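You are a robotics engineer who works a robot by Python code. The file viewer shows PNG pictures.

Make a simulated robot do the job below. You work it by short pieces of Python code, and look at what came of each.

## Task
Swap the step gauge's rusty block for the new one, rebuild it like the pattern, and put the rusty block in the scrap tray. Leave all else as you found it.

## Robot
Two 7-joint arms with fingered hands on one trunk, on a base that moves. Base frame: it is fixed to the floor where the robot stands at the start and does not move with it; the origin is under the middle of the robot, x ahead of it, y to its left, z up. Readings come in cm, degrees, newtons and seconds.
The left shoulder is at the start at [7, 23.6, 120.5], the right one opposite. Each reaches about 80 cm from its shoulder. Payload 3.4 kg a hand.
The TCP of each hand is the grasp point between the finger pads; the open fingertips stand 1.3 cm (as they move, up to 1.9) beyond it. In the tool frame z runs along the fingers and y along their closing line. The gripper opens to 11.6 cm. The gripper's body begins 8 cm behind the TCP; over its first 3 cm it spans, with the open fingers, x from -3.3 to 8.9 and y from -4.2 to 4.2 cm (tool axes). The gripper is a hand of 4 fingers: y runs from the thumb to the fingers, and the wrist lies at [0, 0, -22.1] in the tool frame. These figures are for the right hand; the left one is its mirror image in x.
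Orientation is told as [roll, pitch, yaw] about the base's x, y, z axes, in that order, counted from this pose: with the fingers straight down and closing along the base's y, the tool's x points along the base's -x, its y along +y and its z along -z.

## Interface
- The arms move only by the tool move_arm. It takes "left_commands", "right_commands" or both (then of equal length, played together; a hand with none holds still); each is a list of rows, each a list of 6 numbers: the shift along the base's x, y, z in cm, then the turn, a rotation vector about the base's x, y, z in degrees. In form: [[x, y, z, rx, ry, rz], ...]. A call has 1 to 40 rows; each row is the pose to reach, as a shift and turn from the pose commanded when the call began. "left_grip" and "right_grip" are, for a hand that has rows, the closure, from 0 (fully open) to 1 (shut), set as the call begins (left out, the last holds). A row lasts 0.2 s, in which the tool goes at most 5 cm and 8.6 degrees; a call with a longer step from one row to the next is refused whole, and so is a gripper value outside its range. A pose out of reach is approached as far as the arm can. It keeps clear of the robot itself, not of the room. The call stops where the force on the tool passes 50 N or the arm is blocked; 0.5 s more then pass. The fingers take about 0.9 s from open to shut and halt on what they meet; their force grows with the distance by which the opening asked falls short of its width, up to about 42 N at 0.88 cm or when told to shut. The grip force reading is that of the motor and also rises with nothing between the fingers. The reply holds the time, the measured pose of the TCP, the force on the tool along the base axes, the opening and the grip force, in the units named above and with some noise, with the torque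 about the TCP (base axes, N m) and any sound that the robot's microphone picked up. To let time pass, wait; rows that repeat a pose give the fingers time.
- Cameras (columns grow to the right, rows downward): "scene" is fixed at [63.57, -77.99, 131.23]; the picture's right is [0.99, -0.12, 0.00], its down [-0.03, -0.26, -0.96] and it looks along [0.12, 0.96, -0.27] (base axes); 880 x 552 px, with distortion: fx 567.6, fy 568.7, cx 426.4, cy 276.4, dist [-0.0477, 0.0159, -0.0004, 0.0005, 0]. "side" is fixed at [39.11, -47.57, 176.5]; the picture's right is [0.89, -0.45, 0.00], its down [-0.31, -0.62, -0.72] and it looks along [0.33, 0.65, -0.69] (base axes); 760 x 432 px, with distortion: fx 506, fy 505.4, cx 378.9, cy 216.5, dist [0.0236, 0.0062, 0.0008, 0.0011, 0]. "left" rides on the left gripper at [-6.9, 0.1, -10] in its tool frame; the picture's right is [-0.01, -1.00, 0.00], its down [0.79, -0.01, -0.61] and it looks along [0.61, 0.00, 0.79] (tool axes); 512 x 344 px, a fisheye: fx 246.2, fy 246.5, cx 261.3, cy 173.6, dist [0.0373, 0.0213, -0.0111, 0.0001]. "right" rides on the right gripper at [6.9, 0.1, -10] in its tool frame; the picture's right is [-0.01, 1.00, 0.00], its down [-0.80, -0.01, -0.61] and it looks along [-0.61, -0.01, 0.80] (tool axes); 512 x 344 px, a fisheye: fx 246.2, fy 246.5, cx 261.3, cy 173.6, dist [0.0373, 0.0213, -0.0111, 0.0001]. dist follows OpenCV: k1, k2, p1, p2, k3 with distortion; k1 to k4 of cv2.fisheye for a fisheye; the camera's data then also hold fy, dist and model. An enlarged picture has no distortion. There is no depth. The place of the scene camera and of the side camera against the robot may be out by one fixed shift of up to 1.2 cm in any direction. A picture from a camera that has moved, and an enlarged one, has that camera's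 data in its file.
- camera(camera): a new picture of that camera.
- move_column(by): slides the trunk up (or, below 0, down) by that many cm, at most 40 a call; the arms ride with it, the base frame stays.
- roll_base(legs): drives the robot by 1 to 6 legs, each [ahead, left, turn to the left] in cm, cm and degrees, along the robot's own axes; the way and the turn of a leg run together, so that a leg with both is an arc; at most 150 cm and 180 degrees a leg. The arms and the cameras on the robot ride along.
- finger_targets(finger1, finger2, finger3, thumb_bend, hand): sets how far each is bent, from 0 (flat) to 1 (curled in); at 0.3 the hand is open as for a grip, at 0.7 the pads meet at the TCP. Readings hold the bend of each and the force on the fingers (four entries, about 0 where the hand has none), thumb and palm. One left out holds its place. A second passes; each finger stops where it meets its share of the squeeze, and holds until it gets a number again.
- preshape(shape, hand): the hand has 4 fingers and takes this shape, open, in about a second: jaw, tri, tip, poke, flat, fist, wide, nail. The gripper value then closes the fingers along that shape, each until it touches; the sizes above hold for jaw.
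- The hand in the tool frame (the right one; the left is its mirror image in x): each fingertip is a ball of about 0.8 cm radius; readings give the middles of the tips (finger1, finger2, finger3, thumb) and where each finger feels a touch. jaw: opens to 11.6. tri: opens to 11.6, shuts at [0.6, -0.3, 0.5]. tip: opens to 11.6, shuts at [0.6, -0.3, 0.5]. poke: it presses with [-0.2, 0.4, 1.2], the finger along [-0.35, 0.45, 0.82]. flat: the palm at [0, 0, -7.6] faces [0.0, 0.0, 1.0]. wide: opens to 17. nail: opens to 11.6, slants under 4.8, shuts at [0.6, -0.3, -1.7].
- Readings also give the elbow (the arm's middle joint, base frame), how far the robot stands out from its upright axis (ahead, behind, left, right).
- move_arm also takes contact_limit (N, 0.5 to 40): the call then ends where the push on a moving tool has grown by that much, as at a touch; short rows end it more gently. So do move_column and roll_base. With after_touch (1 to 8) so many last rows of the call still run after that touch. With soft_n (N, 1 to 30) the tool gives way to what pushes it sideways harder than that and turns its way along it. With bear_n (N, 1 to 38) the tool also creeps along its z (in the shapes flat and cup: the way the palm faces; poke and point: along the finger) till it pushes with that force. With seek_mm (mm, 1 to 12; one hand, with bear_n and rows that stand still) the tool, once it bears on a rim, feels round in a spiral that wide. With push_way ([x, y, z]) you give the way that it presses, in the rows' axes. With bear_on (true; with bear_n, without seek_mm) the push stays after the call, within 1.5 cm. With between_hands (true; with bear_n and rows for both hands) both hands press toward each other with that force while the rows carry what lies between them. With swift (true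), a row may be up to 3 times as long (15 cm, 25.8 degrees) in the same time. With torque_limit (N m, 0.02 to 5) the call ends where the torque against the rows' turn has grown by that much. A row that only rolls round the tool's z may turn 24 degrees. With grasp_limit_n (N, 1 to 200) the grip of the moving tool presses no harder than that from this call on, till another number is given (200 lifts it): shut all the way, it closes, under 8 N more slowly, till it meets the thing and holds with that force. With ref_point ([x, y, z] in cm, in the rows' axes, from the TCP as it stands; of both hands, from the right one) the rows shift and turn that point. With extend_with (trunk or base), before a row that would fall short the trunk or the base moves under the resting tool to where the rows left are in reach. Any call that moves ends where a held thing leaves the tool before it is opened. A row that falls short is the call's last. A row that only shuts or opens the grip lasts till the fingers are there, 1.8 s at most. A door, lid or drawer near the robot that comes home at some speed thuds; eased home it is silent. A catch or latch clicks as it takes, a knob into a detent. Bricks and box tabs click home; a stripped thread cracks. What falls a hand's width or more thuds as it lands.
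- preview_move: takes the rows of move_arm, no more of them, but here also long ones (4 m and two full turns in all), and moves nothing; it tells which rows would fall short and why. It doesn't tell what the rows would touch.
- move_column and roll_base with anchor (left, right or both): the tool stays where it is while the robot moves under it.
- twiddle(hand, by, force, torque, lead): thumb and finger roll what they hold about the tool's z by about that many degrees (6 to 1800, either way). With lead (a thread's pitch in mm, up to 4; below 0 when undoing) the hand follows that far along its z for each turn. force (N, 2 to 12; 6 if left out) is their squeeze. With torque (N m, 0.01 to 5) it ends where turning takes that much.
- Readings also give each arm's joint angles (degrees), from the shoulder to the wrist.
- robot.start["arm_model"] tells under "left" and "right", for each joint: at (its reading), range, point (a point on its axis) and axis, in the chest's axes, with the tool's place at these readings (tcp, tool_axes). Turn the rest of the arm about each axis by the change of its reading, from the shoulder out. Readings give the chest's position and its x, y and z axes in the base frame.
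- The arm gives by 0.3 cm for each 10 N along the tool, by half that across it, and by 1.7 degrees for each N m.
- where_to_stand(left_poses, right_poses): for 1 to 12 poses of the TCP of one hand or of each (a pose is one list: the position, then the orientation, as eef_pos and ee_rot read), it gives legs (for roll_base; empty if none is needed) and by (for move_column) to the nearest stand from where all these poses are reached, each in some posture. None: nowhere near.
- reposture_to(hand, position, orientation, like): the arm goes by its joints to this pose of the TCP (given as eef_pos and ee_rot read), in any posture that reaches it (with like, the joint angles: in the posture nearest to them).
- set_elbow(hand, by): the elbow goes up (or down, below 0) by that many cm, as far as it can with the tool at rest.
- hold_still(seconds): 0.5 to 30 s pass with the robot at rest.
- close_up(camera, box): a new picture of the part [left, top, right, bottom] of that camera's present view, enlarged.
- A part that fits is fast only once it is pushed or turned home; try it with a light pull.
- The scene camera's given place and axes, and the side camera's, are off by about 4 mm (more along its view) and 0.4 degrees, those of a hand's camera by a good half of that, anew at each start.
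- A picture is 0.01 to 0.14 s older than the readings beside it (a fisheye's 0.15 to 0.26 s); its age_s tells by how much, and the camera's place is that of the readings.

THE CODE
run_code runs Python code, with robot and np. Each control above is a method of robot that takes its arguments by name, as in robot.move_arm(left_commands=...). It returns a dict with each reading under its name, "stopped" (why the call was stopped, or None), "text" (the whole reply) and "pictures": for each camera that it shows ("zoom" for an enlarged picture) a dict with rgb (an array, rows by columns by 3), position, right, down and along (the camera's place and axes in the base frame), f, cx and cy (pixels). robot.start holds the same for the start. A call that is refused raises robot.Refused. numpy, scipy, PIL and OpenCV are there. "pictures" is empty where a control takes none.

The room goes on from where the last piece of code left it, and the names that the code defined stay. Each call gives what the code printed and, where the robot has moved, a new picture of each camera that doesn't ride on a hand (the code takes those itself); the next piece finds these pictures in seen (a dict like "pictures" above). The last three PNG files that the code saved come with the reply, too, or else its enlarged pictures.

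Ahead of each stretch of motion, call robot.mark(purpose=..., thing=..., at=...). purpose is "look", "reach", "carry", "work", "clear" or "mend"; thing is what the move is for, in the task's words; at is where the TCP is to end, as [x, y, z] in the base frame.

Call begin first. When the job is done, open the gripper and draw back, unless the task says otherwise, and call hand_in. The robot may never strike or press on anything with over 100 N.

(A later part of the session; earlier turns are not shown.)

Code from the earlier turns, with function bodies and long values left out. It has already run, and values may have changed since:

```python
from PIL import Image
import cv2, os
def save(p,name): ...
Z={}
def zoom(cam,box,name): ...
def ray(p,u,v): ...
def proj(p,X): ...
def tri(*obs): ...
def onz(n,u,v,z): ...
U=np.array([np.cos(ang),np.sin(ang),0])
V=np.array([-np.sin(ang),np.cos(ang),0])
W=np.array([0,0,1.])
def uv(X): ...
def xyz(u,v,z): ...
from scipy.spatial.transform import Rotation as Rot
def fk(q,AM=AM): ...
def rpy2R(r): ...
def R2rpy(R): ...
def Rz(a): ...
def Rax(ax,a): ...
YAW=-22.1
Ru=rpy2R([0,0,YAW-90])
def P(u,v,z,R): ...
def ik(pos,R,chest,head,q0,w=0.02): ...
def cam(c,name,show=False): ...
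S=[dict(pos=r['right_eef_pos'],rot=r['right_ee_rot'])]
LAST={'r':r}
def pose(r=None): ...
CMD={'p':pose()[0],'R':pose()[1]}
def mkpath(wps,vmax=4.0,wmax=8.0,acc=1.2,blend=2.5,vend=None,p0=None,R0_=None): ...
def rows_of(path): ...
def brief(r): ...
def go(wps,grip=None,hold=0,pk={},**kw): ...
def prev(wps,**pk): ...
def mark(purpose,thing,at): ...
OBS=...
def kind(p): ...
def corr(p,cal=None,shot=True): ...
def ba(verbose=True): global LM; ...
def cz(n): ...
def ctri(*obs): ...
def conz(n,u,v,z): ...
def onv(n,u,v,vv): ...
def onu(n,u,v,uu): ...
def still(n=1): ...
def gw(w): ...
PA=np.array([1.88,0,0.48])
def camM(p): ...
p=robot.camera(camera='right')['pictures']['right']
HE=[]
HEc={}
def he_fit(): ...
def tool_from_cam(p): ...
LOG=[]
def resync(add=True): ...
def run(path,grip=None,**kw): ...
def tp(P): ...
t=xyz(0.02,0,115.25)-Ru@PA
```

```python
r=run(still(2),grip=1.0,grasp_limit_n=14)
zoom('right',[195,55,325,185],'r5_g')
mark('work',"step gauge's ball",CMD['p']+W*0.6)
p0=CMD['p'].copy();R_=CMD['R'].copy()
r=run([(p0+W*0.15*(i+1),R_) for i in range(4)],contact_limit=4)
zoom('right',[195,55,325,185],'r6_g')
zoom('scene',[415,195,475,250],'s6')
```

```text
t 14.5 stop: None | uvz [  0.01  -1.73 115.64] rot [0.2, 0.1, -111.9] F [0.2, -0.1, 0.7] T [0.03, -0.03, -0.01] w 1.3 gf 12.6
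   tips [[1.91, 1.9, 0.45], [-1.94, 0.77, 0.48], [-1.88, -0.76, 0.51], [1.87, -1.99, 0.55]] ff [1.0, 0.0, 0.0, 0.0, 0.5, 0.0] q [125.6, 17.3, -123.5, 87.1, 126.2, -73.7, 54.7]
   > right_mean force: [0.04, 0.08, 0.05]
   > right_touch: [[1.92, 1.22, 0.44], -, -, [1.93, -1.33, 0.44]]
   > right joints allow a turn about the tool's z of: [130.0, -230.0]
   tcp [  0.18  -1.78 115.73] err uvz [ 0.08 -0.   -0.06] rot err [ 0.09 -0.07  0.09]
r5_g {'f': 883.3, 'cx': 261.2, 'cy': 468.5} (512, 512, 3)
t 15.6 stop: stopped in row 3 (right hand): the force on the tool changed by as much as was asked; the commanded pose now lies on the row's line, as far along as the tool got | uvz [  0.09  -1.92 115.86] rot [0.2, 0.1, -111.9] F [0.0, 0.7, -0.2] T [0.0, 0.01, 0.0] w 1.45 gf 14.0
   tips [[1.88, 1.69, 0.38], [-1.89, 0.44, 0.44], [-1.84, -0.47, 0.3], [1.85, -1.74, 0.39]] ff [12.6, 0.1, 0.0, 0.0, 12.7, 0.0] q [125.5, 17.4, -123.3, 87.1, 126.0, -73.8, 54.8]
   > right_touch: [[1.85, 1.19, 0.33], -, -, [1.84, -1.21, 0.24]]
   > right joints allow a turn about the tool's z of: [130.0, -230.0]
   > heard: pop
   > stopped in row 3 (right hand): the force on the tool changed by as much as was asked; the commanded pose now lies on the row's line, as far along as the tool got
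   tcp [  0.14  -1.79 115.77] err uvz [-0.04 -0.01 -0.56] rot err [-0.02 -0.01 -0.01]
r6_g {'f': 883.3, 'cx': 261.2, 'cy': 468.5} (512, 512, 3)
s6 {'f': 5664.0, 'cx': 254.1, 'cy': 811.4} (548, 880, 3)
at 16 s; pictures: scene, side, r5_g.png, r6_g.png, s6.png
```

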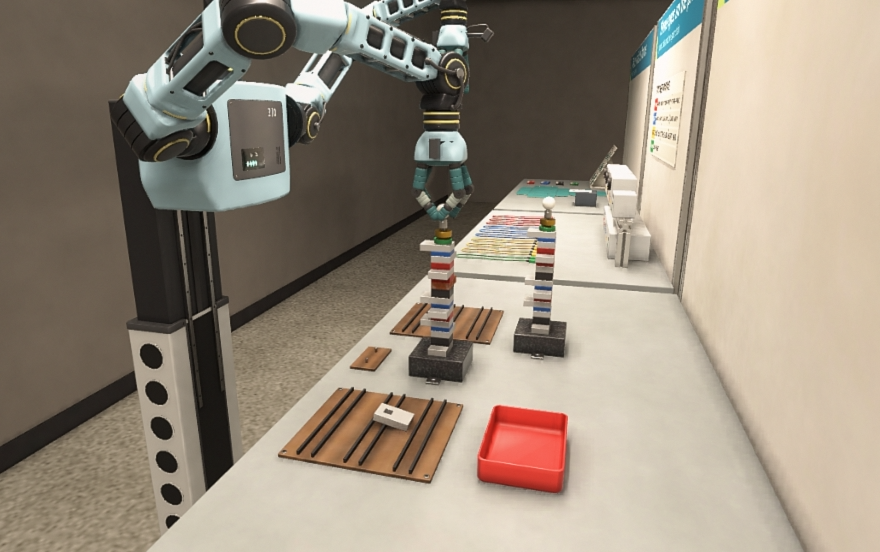

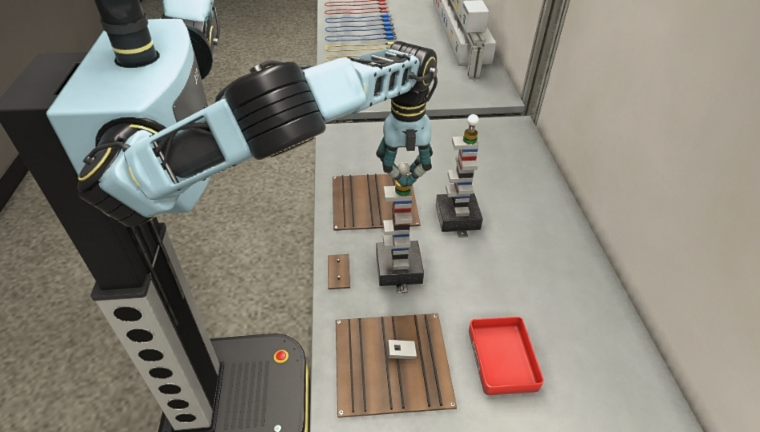

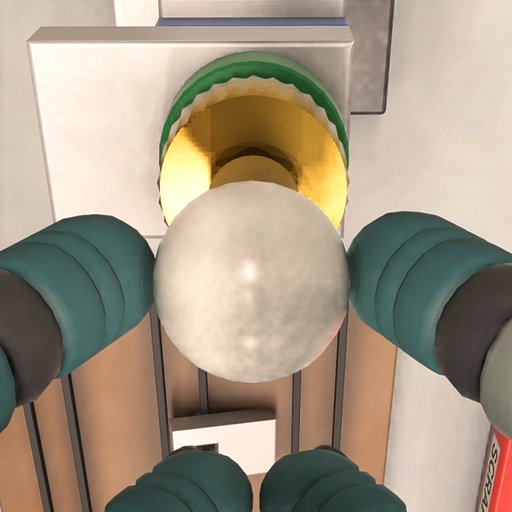

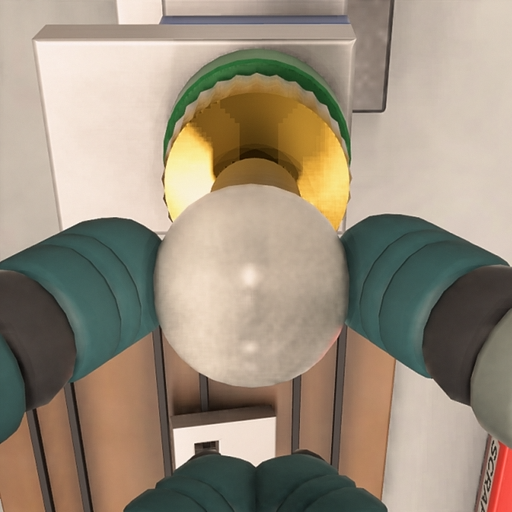

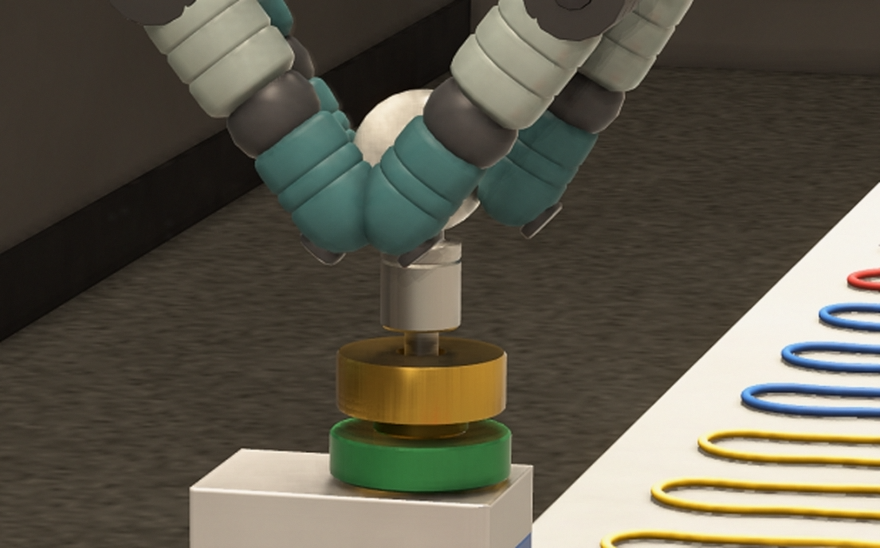

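```python
def in_tool(X): return CMD['R'].T@(np.array(X)-CMD['p'])
o,d=ray(corr(Z['r6_g'],shot=False),250.5,285.5)
X=o+d*((115.5-o[2])/d[2]);print(uv(X),in_tool(X))
PB=in_tool(X);Rb=CMD['R'].copy()
b0=CMD['p']+CMD['R']@PB
def T(X,R,P): return np.array(X)-R@np.array(P)
wps=[(T(b0+W*1.8,Rb,PB),Rb,1.0),(T(b0+W*4,Rb,PB),Rb),(T(xyz(-13,2.3,117),Rb,PB),Rb),(T(xyz(-14,2.68,96),Rb,PB),Rb),(T(xyz(-14,2.68,91.0),Rb,PB),Rb,2.0)]
prev(wps,blend=5)
mark('carry',"step gauge's ball",wps[-1][0])
r=go(wps,pk=dict(blend=5),hold=1)
print(tp(PB))
zoom('right',[195,55,325,185],'r7_g')
zoom('scene',[345,315,405,375],'s7')
zoom('side',[310,235,374,290],'d7')
```

```text
[  0.1    0.14 115.5 ] [ 1.925 -0.036  0.273]
every row is in reach
right fingertips at the last pose, as now bent (base frame): [[68.1, 26.7, 90.8], [65.6, 23.6, 90.8], [64.7, 24.0, 90.8], [64.9, 28.0, 90.8]]
t 19.4 stop: None | uvz [-14.04   0.83  91.16] rot [0.2, 0.1, -111.9] F [0.0, 0.6, -0.8] T [-0.04, -0.01, 0.0] w 1.42 gf 13.9
   tips [[1.96, 1.6, 0.39], [-1.89, 0.44, 0.44], [-1.84, -0.47, 0.3], [1.89, -1.73, 0.37]] ff [11.5, 0.0, 0.1, 0.1, 11.4, 0.0] q [99.4, 12.0, -131.2, 109.2, 85.6, -50.0, 95.8]
   > right_touch: [[1.86, 1.19, 0.15], -, -, [1.87, -1.17, 0.21]]
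   > right joints allow a turn about the tool's z of: [80.0, -260.0]
   tcp [-14.12   0.76  91.03] err uvz [-0.16  0.   -0.24] rot err [-0.12  0.12  0.04]
[-14.17   2.68  90.75]
r7_g {'f': 883.3, 'cx': 261.2, 'cy': 468.5} (512, 512, 3)
s7 {'f': 5172.5, 'cx': 909.6, 'cy': -351.1} (548, 880, 3)
d7 {'f': 3988.5, 'cx': 670.8, 'cy': -145.7} (434, 760, 3)
at 19 s; pictures: scene, side, r7_g.png, s7.png, d7.png
```

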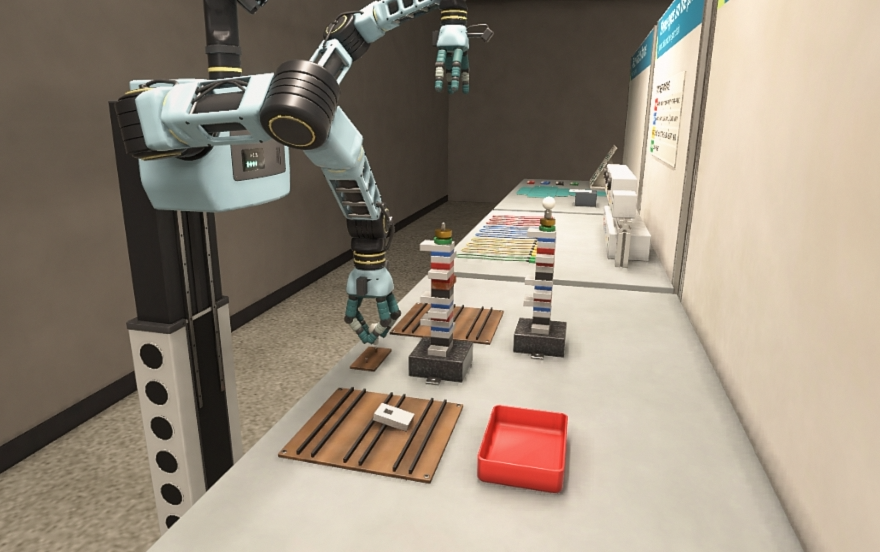

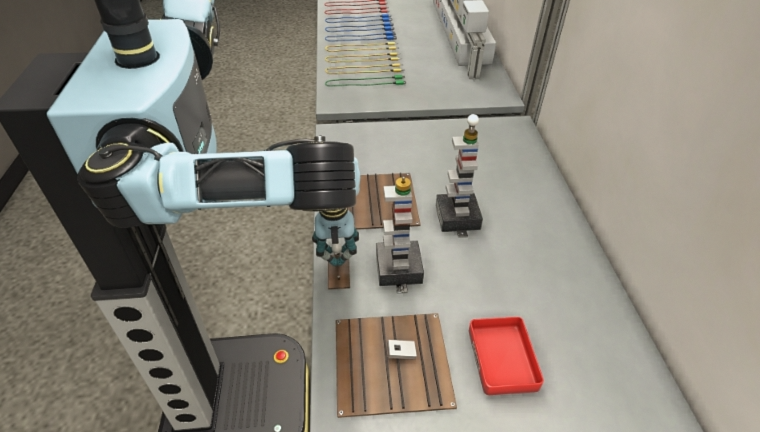

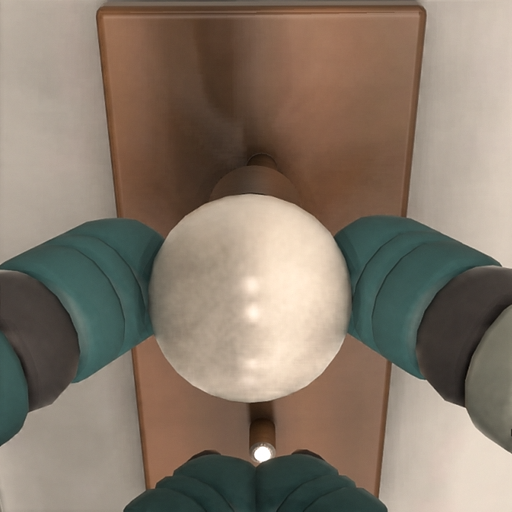

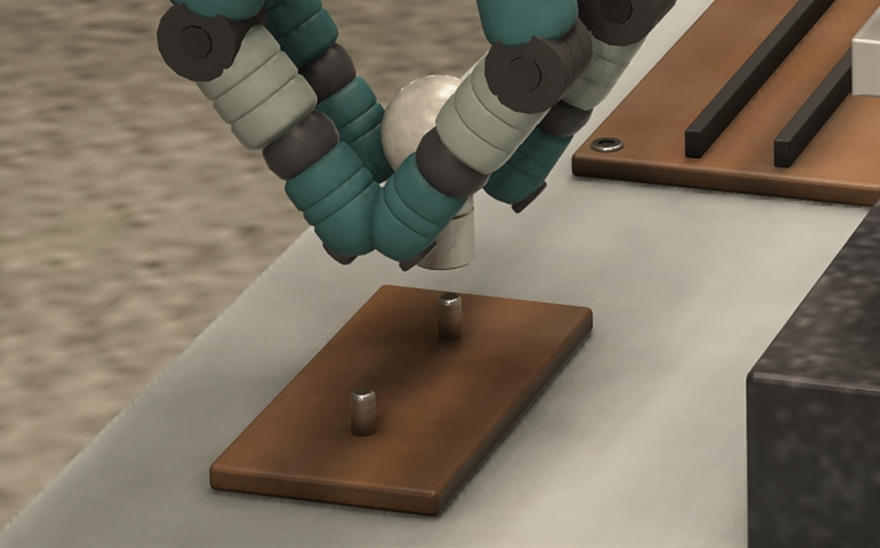

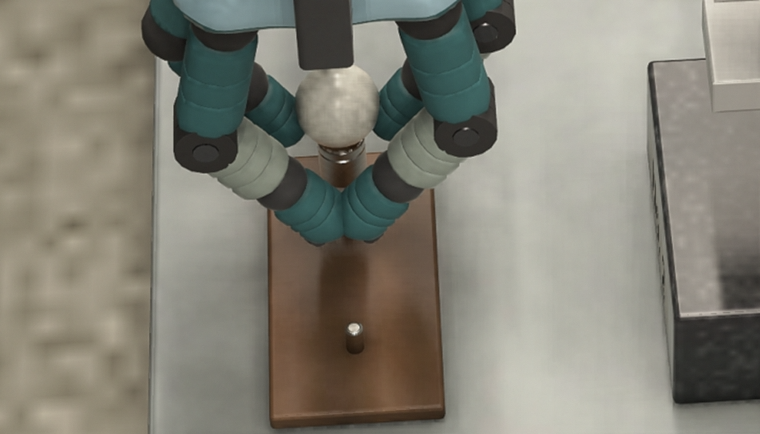

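```python
print('ball',ctri(('r7_g',250.5,297),('d7',337,106),('s7',436,127.5)))
print('peg2 top s7',onv('s7',450,297,2.68),'peg1',ctri(('s7',362,394),('d7',354,329),('r7_g',262,453)))
def overlay(n,polys,name=None,k=1,col=(0,255,0)):
    im=np.ascontiguousarray(Z[n]['rgb'].astype(np.uint8))
    if k!=1: im=cv2.resize(im,None,fx=k,fy=k,interpolation=cv2.INTER_CUBIC)
    for pl in polys:
        q=(proj(cz(n),pl)+.5)*k-.5
        cv2.polylines(im,[np.round(q*16).astype(np.int32)],False,col,1,cv2.LINE_AA,4)
    Image.fromarray(im).save((name or n+'_o')+'.png')
def circ(u,v,z,r): return np.array([xyz(u+r*np.cos(a),v+r*np.sin(a),z) for a in np.linspace(0,2*np.pi,40)])
pl=[circ(-14.17,2.68,88.0,.72),circ(-14.0,2.68,87.27,.25),circ(-14.0,2.68,86.35,.25)]
for n in ['r7_g','s7','d7']: overlay(n,pl,k=2 if n[0]=='r' else 1)
```

```text
ball (array([-14.2 ,   2.67,  91.15]), [0.04, 0.07, 0.07])
peg2 top s7 [-13.97   2.68  87.31] peg1 (array([-14.03,  -2.52,  87.23]), [0.02, 0.02, 0.02])
at 19 s; pictures: r7_g_o.png, s7_o.png, d7_o.png
```

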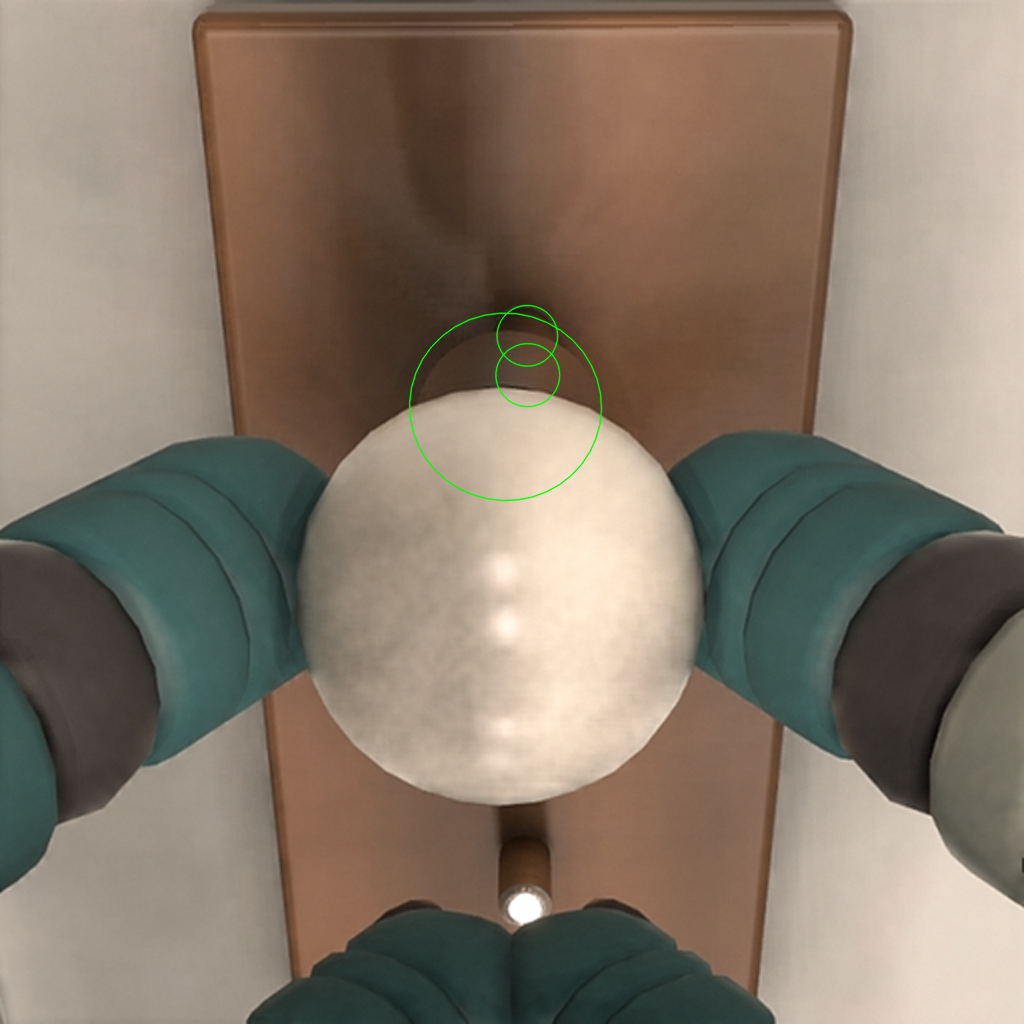

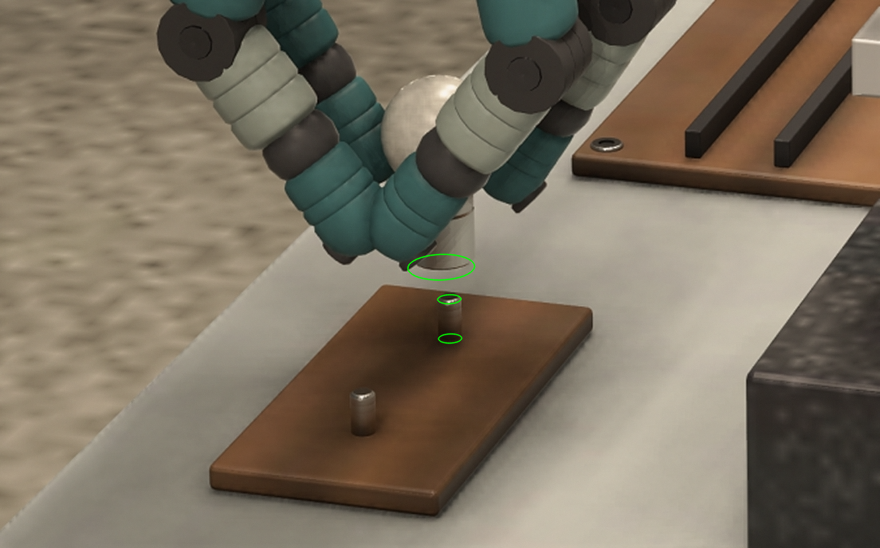

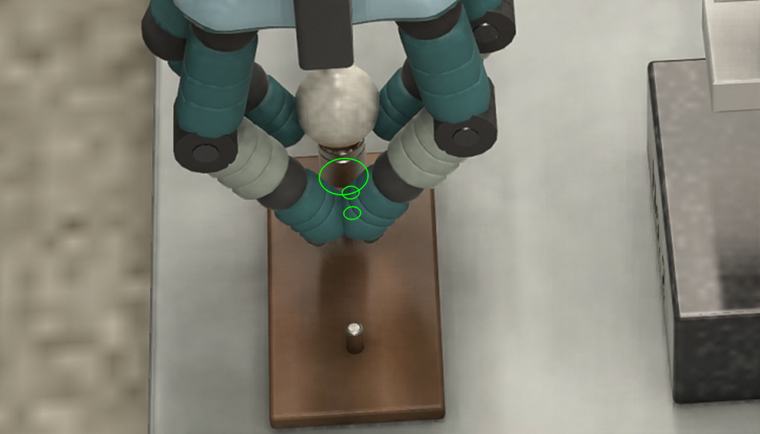

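```python
PS=in_tool(xyz(-14.17,2.66,88.25));print(PS)
R_=CMD['R'].copy()
mark('carry',"step gauge's ball",T(xyz(-14.0,2.68,86.35),R_,PS))
r=run([(T(xyz(-14.02,2.68,z),R_,PS),R_) for z in (87.9,87.6)])
e=tp(PS);print(e)
if np.hypot(e[0]+14.0,e[1]-2.68)<0.12:
    r=run([(T(xyz(-14.0,2.68,z),R_,PS),R_) for z in (87.35,87.1,86.85,86.6,86.4,86.25,86.1)],contact_limit=2.0)
    print(tp(PS))
zoom('right',[195,55,325,185],'r8_g')
zoom('scene',[345,315,405,375],'s8')
```

```text
[ 1.907 -0.049  2.775]
t 20.1 stop: None | uvz [-13.85   0.73  90.4 ] rot [0.2, 0.1, -111.8] F [-0.1, -0.8, -0.5] T [-0.01, 0.03, 0.01] w 1.42 gf 14.5
   tips [[1.96, 1.6, 0.39], [-1.89, 0.44, 0.44], [-1.84, -0.47, 0.3], [1.89, -1.73, 0.37]] ff [11.5, 0.1, 0.0, 0.0, 11.4, 0.1] q [96.6, 13.8, -129.0, 108.5, 83.3, -52.5, 95.2]
   > right_touch: [[1.82, 1.2, 0.23], -, -, [1.92, -1.2, 0.17]]
   > right joints allow a turn about the tool's z of: [80.0, -260.0]
   tcp [-13.99   0.79  90.45] err uvz [-0.02  0.01  0.08] rot err [ 0.06 -0.03  0.03]
[-14.04   2.7   87.68]
t 22.0 stop: stopped in row 7 (right hand): the force on the tool changed by as much as was asked; the commanded pose now lies on the row's line, as far along as the tool got | uvz [-13.84   0.91  89.25] rot [0.1, 0.1, -111.8] F [-0.2, 1.0, -0.8] T [0.01, -0.01, 0.02] w 1.45 gf 14.0
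   tips [[1.96, 1.6, 0.39], [-1.89, 0.44, 0.44], [-1.84, -0.47, 0.3], [1.89, -1.73, 0.37]] ff [12.4, 0.0, 0.0, 0.0, 12.6, 0.0] q [94.8, 13.5, -129.6, 107.1, 82.0, -51.7, 95.2]
   > right_touch: [[1.9, 1.22, 0.2], -, -, [1.92, -1.16, 0.16]]
   > right joints allow a turn about the tool's z of: [80.0, -260.0]
   > stopped in row 7 (right hand): the force on the tool changed by as much as was asked; the commanded pose now lies on the row's line, as far along as the tool got
   tcp [-13.86   0.74  89.28] err uvz [ 0.09 -0.03  0.41] rot err [0.18 0.04 0.06]
[-13.91   2.66  86.51]
r8_g {'f': 883.3, 'cx': 261.2, 'cy': 468.5} (512, 512, 3)
s8 {'f': 5172.5, 'cx': 909.6, 'cy': -351.1} (548, 880, 3)
at 22 s; pictures: scene, side, r8_g.png, s8.png
```

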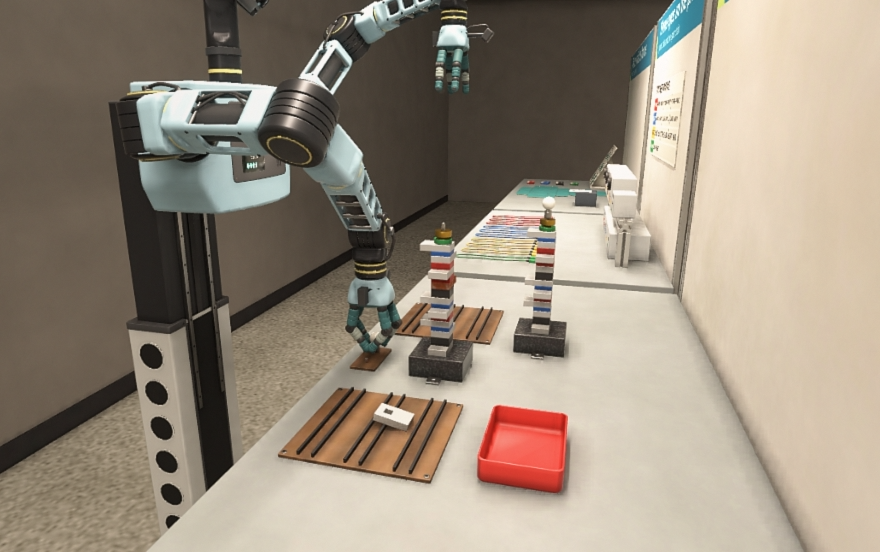

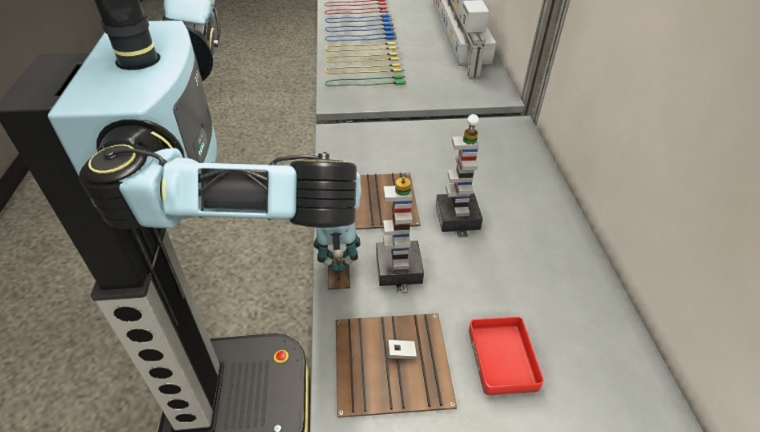

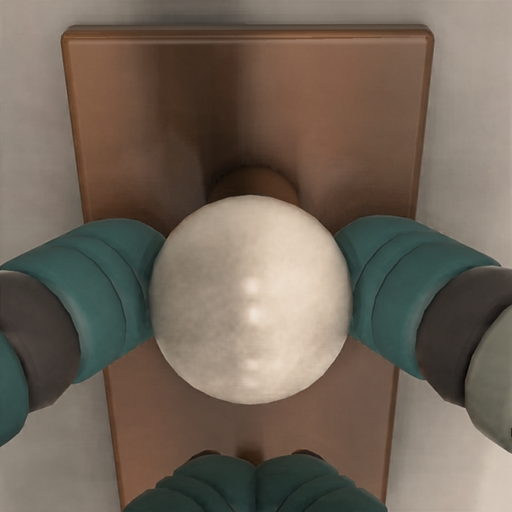

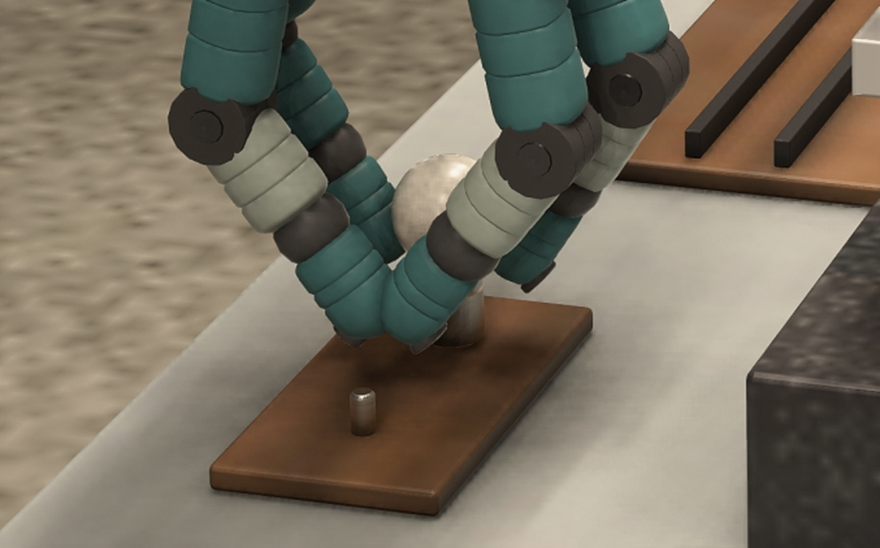

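```python
zoom('scene',[415,210,475,250],'s9')
zoom('side',[372,165,436,205],'d9')
```

```text
s9 {'f': 7786.4, 'cx': 184.5, 'cy': 910.0} (548, 880, 3)
d9 {'f': 5485.2, 'cx': 107.7, 'cy': 559.0} (434, 760, 3)
at 22 s; pictures: s9.png, d9.png
```

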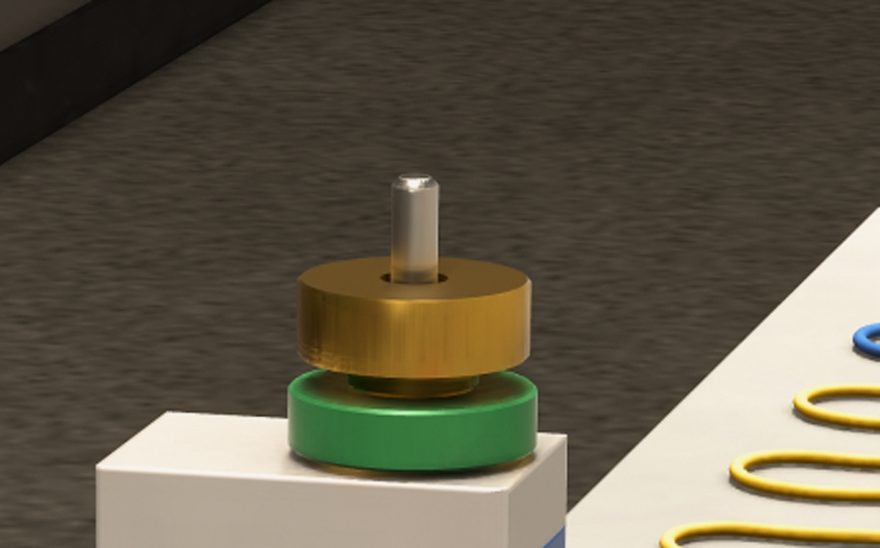

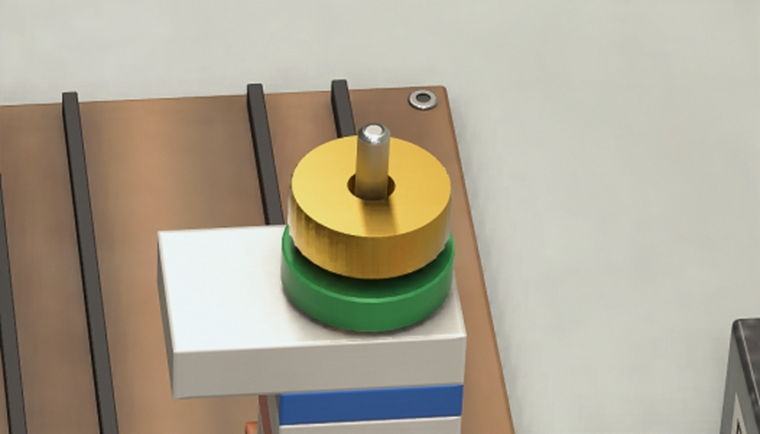

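```python
print('stud top',ctri(('s9',415,179),('d9',373,131)),'nut top',ctri(('s9',414.5,278),('d9',371,186)))
def RY(a): return rpy2R([0,0,YAW+a])
p0=CMD['p'].copy();R_=CMD['R'].copy()
BALL_PARK=dict(p=p0,R=R_)
mark('clear',"step gauge's ball",p0+W*5)
r=run(still(2),grip=gw(3.6))
Rn=RY(-190)
wps=[(p0+W*3,R_,2.0),(xyz(-14,0.5,107),R_),(xyz(-9,0,118),RY(-130)),(xyz(0,0,118),RY(-175)),(xyz(0,0,114.5),Rn,2.0)]
prev(wps,blend=4)
mark('reach',"step gauge's nut",xyz(0,0,112.2))
r=go(wps,pk=dict(blend=4),hold=1)
zoom('right',[195,55,325,185],'r10_g')
zoom('scene',[345,315,405,375],'s10')
```

```text
stud top (array([  0.02,  -0.03, 113.42]), [0.0, 0.0]) nut top (array([  0.02,  -0.05, 112.15]), [0.0, 0.0])
t 23.3 stop: None | uvz [-13.91   0.75  89.22] rot [0.2, 0.1, -111.8] F [-0.4, 0.7, -0.7] T [-0.02, 0.01, 0.03] w 3.56 gf 0.0
   tips [[1.94, 2.59, 0.48], [-1.81, 2.51, 0.34], [-1.87, -2.57, 0.41], [1.88, -2.6, 0.46]] ff [0.0, 0.0, 0.0, 0.0, 0.0, 0.1] q [94.8, 13.4, -129.6, 107.1, 81.9, -51.8, 95.4]
   > right_mean force: [0.09, 0.37, -0.19]
   > right joints allow a turn about the tool's z of: [80.0, -260.0]
   tcp [-13.91   0.66  89.12] err uvz [-0.05 -0.08 -0.17] rot err [-0.04 -0.05 -0.06]
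every row is in reach
right fingertips at the last pose, as now bent (base frame): [[78.9, 16.4, 114.2], [75.7, 18.5, 114.3], [78.5, 22.9, 114.3], [81.7, 20.8, 114.2]]
t 28.4 stop: None | uvz [  0.18   0.24 114.63] rot [0.2, -0.2, 147.9] F [0.9, 0.4, -0.5] T [0.01, 0.0, 0.01] w 3.57 gf 0.0
   tips [[1.94, 2.59, 0.48], [-1.81, 2.51, 0.34], [-1.87, -2.57, 0.41], [1.88, -2.6, 0.46]] ff [0.0, 0.0, 0.0, 0.0, 0.0, 0.0] q [121.8, 14.6, -120.2, 84.2, 123.8, -75.0, 157.3]
   > right joints allow a turn about the tool's z of: [30.0, -330.0]
   tcp [  0.13   0.2  114.71] err uvz [0.13 0.2  0.21] rot err [-0.19  0.13 -0.01]
r10_g {'f': 883.3, 'cx': 261.2, 'cy': 468.5} (512, 512, 3)
s10 {'f': 5172.5, 'cx': 909.6, 'cy': -351.1} (548, 880, 3)
at 28 s; pictures: scene, side, r10_g.png, s10.png
```

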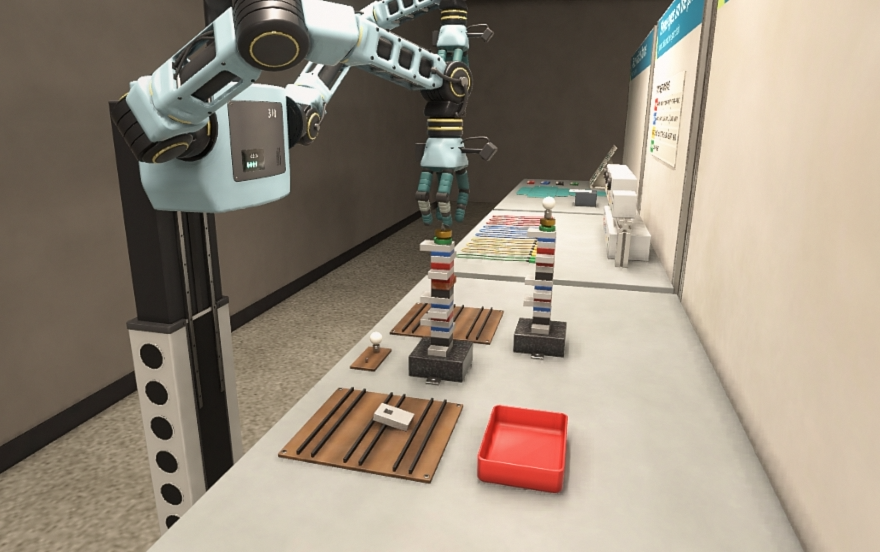

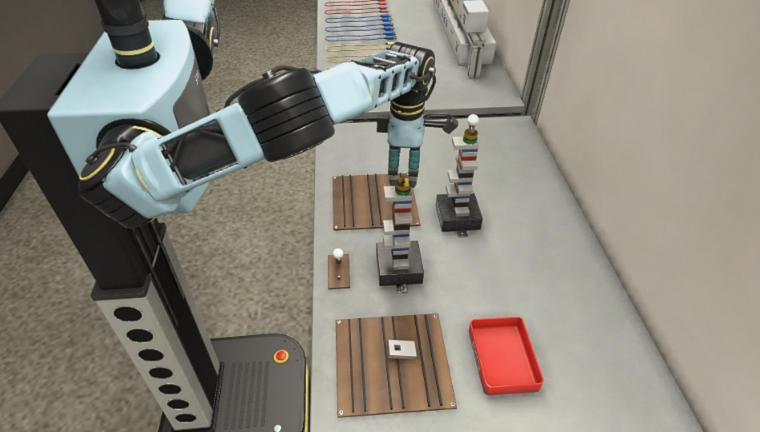

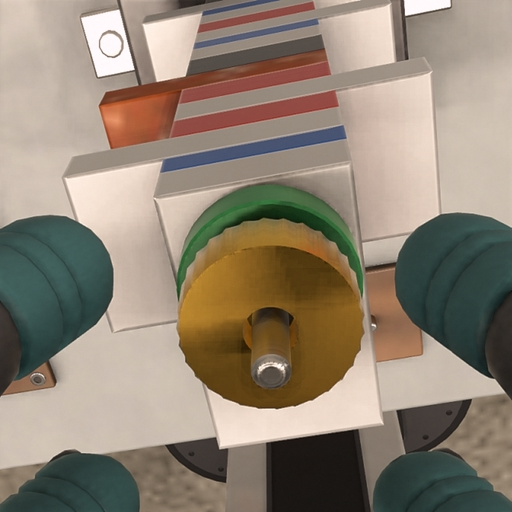

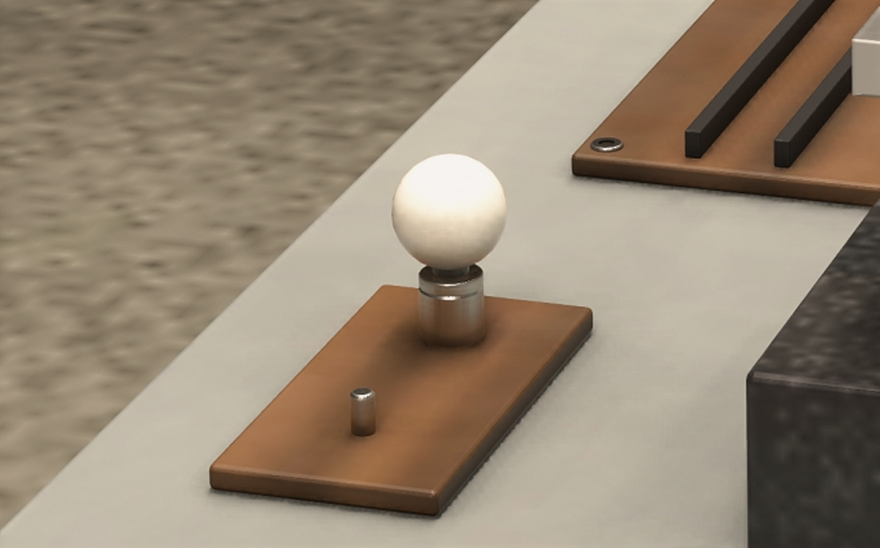

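```python
OBS['stud']=[('s9',415,179),('d9',373,131),('r10_g',271,371)]
for k,o in [('b1d',(156,197)),('b1c',(350,163)),('b1a',(382,423)),('b1b',(219,447)),('b2d',(64,178)),('b2b',(112,331))]: OBS[k].append(('r10_g',*o))
for k,o in [('ball',(278,262)),('b1b',(50,28)),('b1d',(375,25)),('b1a',(77,225))]: OBS[k].append(('r3_g',*o))
for k,o in [('ball',(255,278)),('b1b',(32,39)),('b1d',(357,37)),('b1a',(60,235))]: OBS[k].append(('r4_g',*o))
OBS['peg1']+=[('s7',362,394),('d7',354,329),('r7_g',262,453)]
OBS['b1a']+=[('s9',96,464),('d9',173,351)];OBS['b1b']+=[('s9',166,411),('d9',157,232)];OBS['b1c']+=[('s9',509,490),('d9',466,337)];OBS['b1d']+=[('s9',567,436)]
ba()
print(HEc['t'],len(HE))
```

```text
scene [ 0.199  0.745  0.08  -0.302 -0.022 -0.232] [0.207 0.188 0.275 0.124 0.121 0.068]
side [ 0.057  0.386 -0.21   0.062  0.145 -0.269] [0.212 0.208 0.242 0.119 0.12  0.088]
hand [ 0.065  0.104  0.057  0.077 -0.05  -0.06 ] [0.041 0.114 0.145 0.073 0.083 0.107]
h[ 33.82  -5.55 146.72] [-0.004 -0.006  0.003  0.006  0.016 -0.049] [0.039 0.039 0.039 0.08  0.067 0.08 ]
h[ 63.84  24.48 156.7 ] [-0.002  0.005 -0.013  0.05   0.026 -0.036] [0.037 0.037 0.038 0.067 0.068 0.071]
h[ 68.34  32.   100.95] [ 0.014  0.022 -0.019  0.053 -0.029  0.005] [0.035 0.04  0.041 0.101 0.096 0.098]
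h[ 80.22  24.15 125.59] [ 0.026 -0.039  0.116 -0.027 -0.062  0.014] [0.029 0.033 0.05  0.088 0.087 0.091]
h[ 80.55  24.3  125.74] [-0.071 -0.044 -0.015 -0.061  0.175 -0.012] [0.035 0.033 0.034 0.092 0.111 0.091]
h[ 80.94  24.6  130.94] [ 0.025  0.05  -0.039  0.032  0.035  0.023] [0.029 0.033 0.036 0.071 0.071 0.072]
h[ 84.53  16.05 124.63] [-0.003  0.01   0.012 -0.006  0.012  0.059] [0.037 0.037 0.034 0.092 0.091 0.092]
ball [  0.02   0.02 115.28] [0.03 0.03 0.19] [0.5, 0.2, 0.8, 1.1, 0.3, 1.2, 0.7]
pball [ 17.07  16.03 115.28] [0.06 0.07 0.19] [0.7, 0.4, 0.8]
S1 [-14.34 -14.18  86.4 ] [0.05 0.07 0.21] [0.4, 0.4, 0.7, 0.6]
S2 [  6.31 -14.22  86.42] [0.05 0.06 0.2 ] [0.1, 1.0, 0.2, 0.2, 0.5]
S3 [  6.27 -33.88  86.43] [0.08 0.08 0.21] [0.5, 0.3, 0.6, 0.3]
S4 [-14.34 -33.82  86.38] [0.07 0.08 0.23] [0.2, 0.3, 0.2]
peg1 [-14.02  -2.52  87.18] [0.05 0.05 0.2 ] [0.7, 0.6, 0.6, 1.2, 0.2, 0.9, 0.4]
peg2 [-14.01   2.7   87.18] [0.05 0.06 0.21] [0.5, 0.4, 0.9, 0.3]
nA [ -4.47 -20.71  88.6 ] [0.05 0.06 0.2 ] [1.0, 0.4, 0.6, 0.2, 0.2]
nB [  0.82 -20.76  87.52] [0.05 0.06 0.2 ] [0.9, 0.6, 0.1, 0.6, 0.5]
nC [  0.8  -24.16  87.52] [0.06 0.06 0.2 ] [0.4, 0.2, 0.4, 0.3, 0.4]
nD [ -4.48 -24.13  88.62] [0.05 0.06 0.2 ] [0.5, 0.3, 1.1, 0.2, 0.2]
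b1a [ -3.73  -1.67 109.75] [0.03 0.03 0.19] [0.2, 1.1, 0.8, 0.1, 0.4, 0.3, 0.7, 0.3, 0.4]
b1b [ -3.72   1.72 109.73] [0.03 0.03 0.19] [0.8, 0.7, 1.4, 0.8, 0.5, 0.9, 0.6, 0.9, 0.2]
b1c [  1.67  -1.67 109.74] [0.03 0.03 0.19] [0.6, 0.9, 1.0, 0.8, 1.3, 0.6, 0.7]
b1d [  1.67   1.7  109.73] [0.03 0.03 0.19] [0.2, 0.9, 0.3, 1.3, 1.4, 1.6, 0.6]
b2d [  1.68   3.68 107.72] [0.04 0.04 0.19] [0.5, 1.1, 1.5, 0.8]
b2b [ -1.71   3.7  107.74] [0.04 0.04 0.19] [0.1, 1.4, 1.4]
stud [  0.02   0.   113.33] [0.03 0.04 0.19] [0.5, 0.4, 0.8]
[ 6.87   0.075 -9.936] 12
at 28 s; pictures: none, as the robot has not moved
```

```python
def resync(add=True):
    p=robot.camera(camera='right')['pictures']['right'];LAST['cam']=p
    pp,RR=pose()
    if add: HE.append((pp,RR,np.array(p['position']),camM(p)));he_fit()
    pc,Rc=tool_from_cam(p)
    CMD['p']=(pc+pp)/2;CMD['R']=Rot.from_matrix(np.array([Rc,RR])).mean().as_matrix()
resync(False)
t=xyz(0,0,112.15)
r=go([(t,Rn)],pk=dict(vmax=1.5),hold=1)
zoom('right',[195,85,325,265],'r11_g')
```

```text
t 29.7 stop: None | uvz [ -0.07  -0.16 112.34] rot [-0.2, 0.1, 147.5] F [0.9, 1.3, 0.0] T [0.02, 0.0, 0.01] w 3.57 gf 0.0
   tips [[1.94, 2.59, 0.48], [-1.81, 2.51, 0.34], [-1.87, -2.57, 0.41], [1.88, -2.6, 0.46]] ff [0.0, 0.1, 0.0, 0.0, 0.0, 0.1] q [120.1, 15.7, -121.4, 86.8, 121.7, -71.7, 158.9]
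   > right joints allow a turn about the tool's z of: [30.0, -330.0]
   tcp [ -0.11  -0.14 112.33] err uvz [-0.11 -0.14  0.18] rot err [ 0.17 -0.11 -0.41]
r11_g {'f': 658.6, 'cx': 259.8, 'cy': 251.6} (512, 512, 3)
at 30 s; pictures: scene, side, r11_g.png
```

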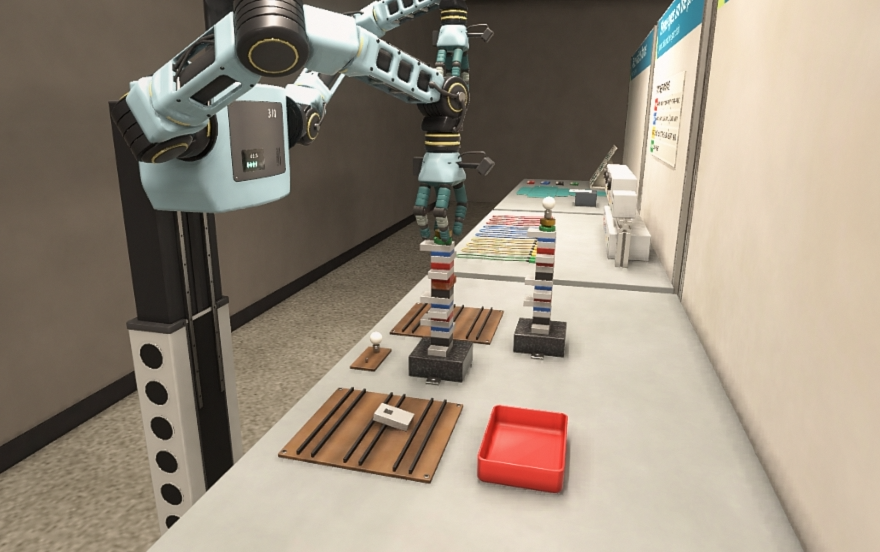

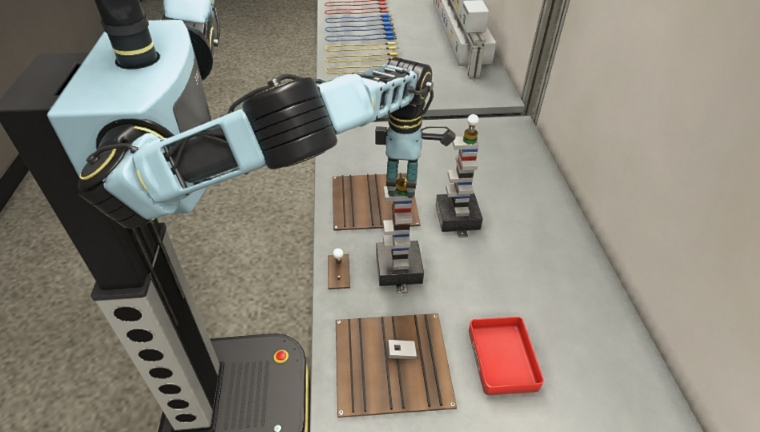

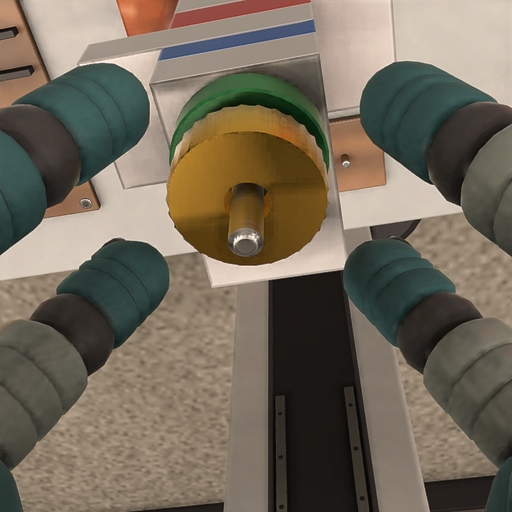

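```python
r=run([(xyz(0,0,112.15),Rn)]*6,grip=1.0,grasp_limit_n=14)
zoom('right',[195,85,325,265],'r12_g')
zoom('scene',[415,210,475,250],'s12')
```

```text
t 31.6 stop: None | uvz [  0.06  -0.11 112.27] rot [-0.1, 0.1, 148.0] F [0.6, -1.9, 0.0] T [0.0, 0.01, 0.01] w 0.88 gf 13.7
   tips [[1.78, 0.79, 0.35], [-1.89, 0.85, 0.24], [-1.98, -0.84, 0.32], [1.93, -1.17, 0.4]] ff [5.0, 2.8, 2.4, 0.1, 3.0, 0.0] q [119.7, 15.2, -121.3, 86.2, 121.6, -71.9, 158.3]
   > right_mean force: [0.59, -0.45, -0.21]
   > right_touch: [[1.3, 0.44, 0.41], [-1.32, 0.59, 0.27], [-1.31, -0.68, 0.29], [1.45, -0.8, 0.44]]
   > right joints allow a turn about the tool's z of: [30.0, -330.0]
   tcp [  0.1   -0.12 112.16] err uvz [ 0.1  -0.12  0.01] rot err [ 0.12 -0.02  0.13]
r12_g {'f': 658.6, 'cx': 259.8, 'cy': 251.6} (512, 512, 3)
s12 {'f': 7786.4, 'cx': 184.5, 'cy': 910.0} (548, 880, 3)
at 32 s; pictures: scene, side, r12_g.png, s12.png
```

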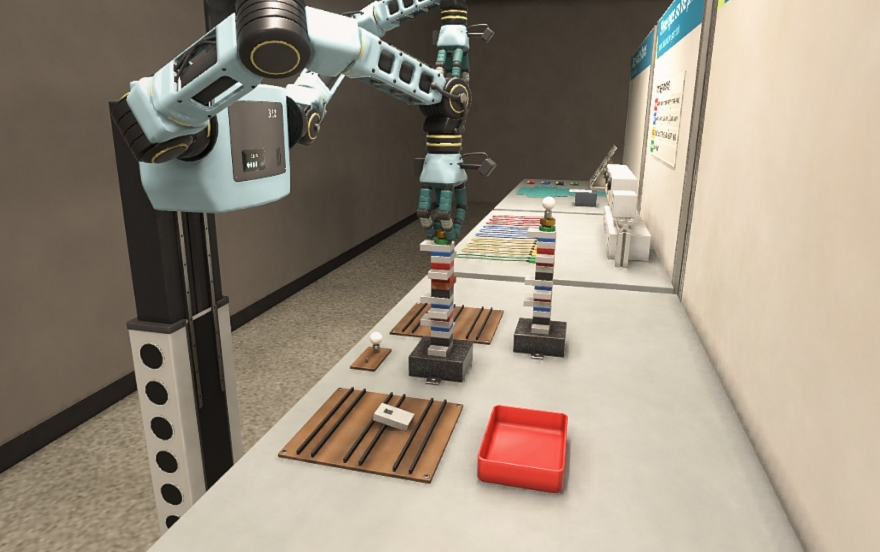

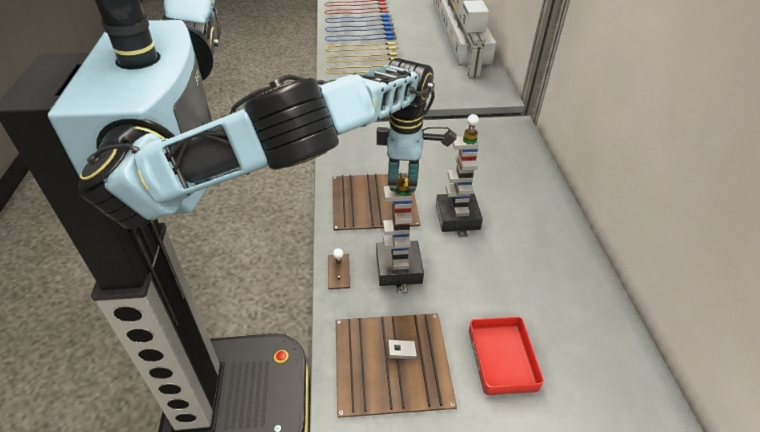

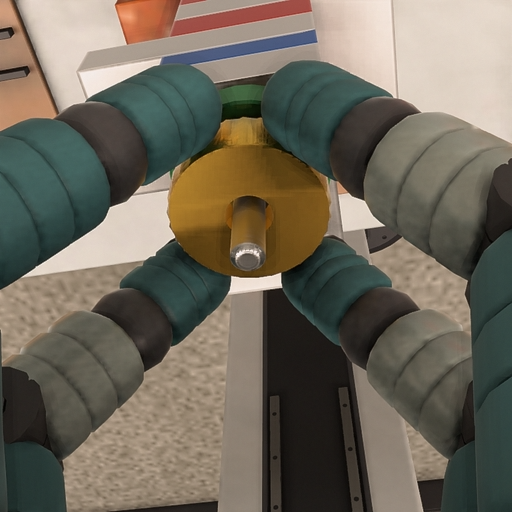

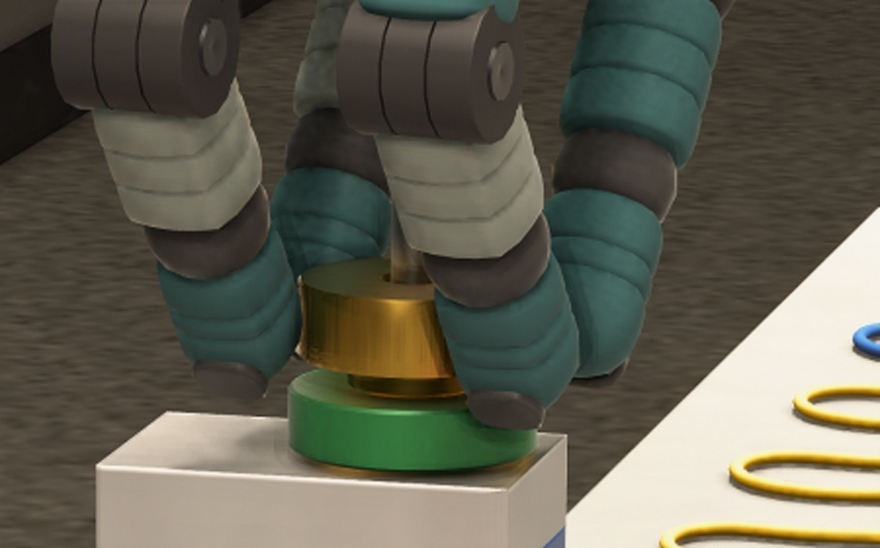

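```python
def turn_rows(ang,dz,dxy=(0,0,0),step=22):
    n=int(np.ceil(abs(ang)/step))+1
    w=np.ones(n);w[0]=.5;w[-1]=.5
    s=np.cumsum(w)/w.sum()
    return [[float(dxy[0]*min(1,4*x)),float(dxy[1]*min(1,4*x)),float(dz*x),0,0,float(ang*x)] for x in s]
def raw(rows,grip=None,**kw):
    if grip is not None: kw['right_grip']=float(grip)
    r=robot.move_arm(right_commands=rows,**kw);LAST['r']=r;resync();brief(r);print('   tcp',uv(CMD['p']));return r
mark('work',"step gauge's nut",CMD['p']+W*0.1)
r=raw(turn_rows(315,0.11),torque_limit=0.8)
zoom('right',[195,85,325,265],'r13_g')
zoom('scene',[415,210,475,250],'s13')
```

```text
t 35.7 stop: None | uvz [  0.01  -0.07 112.18] rot [0.2, 0.1, 103.3] F [-2.6, 1.7, 0.2] T [-0.01, -0.01, -0.03] w 0.41 gf 13.7
   tips [[1.98, 0.42, 0.23], [-1.86, 0.1, 0.1], [-1.89, -0.45, 0.2], [2.0, -0.26, 0.08]] ff [24.3, 17.1, 20.7, 0.0, 11.3, 0.1] q [99.9, 21.4, -95.8, 86.1, 99.2, -88.6, -150.6]
   > right_touch: [[1.47, 0.33, 0.32], [-1.42, 0.07, 0.1], [-1.45, -0.39, 0.25], [1.49, -0.15, 0.08]]
   > right joints allow a turn about the tool's z of: [330.0, -20.0]
   tcp [  0.01  -0.07 112.18]
r13_g {'f': 658.6, 'cx': 259.8, 'cy': 251.6} (512, 512, 3)
s13 {'f': 7786.4, 'cx': 184.5, 'cy': 910.0} (548, 880, 3)
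at 36 s; pictures: scene, side, r13_g.png, s13.png
```

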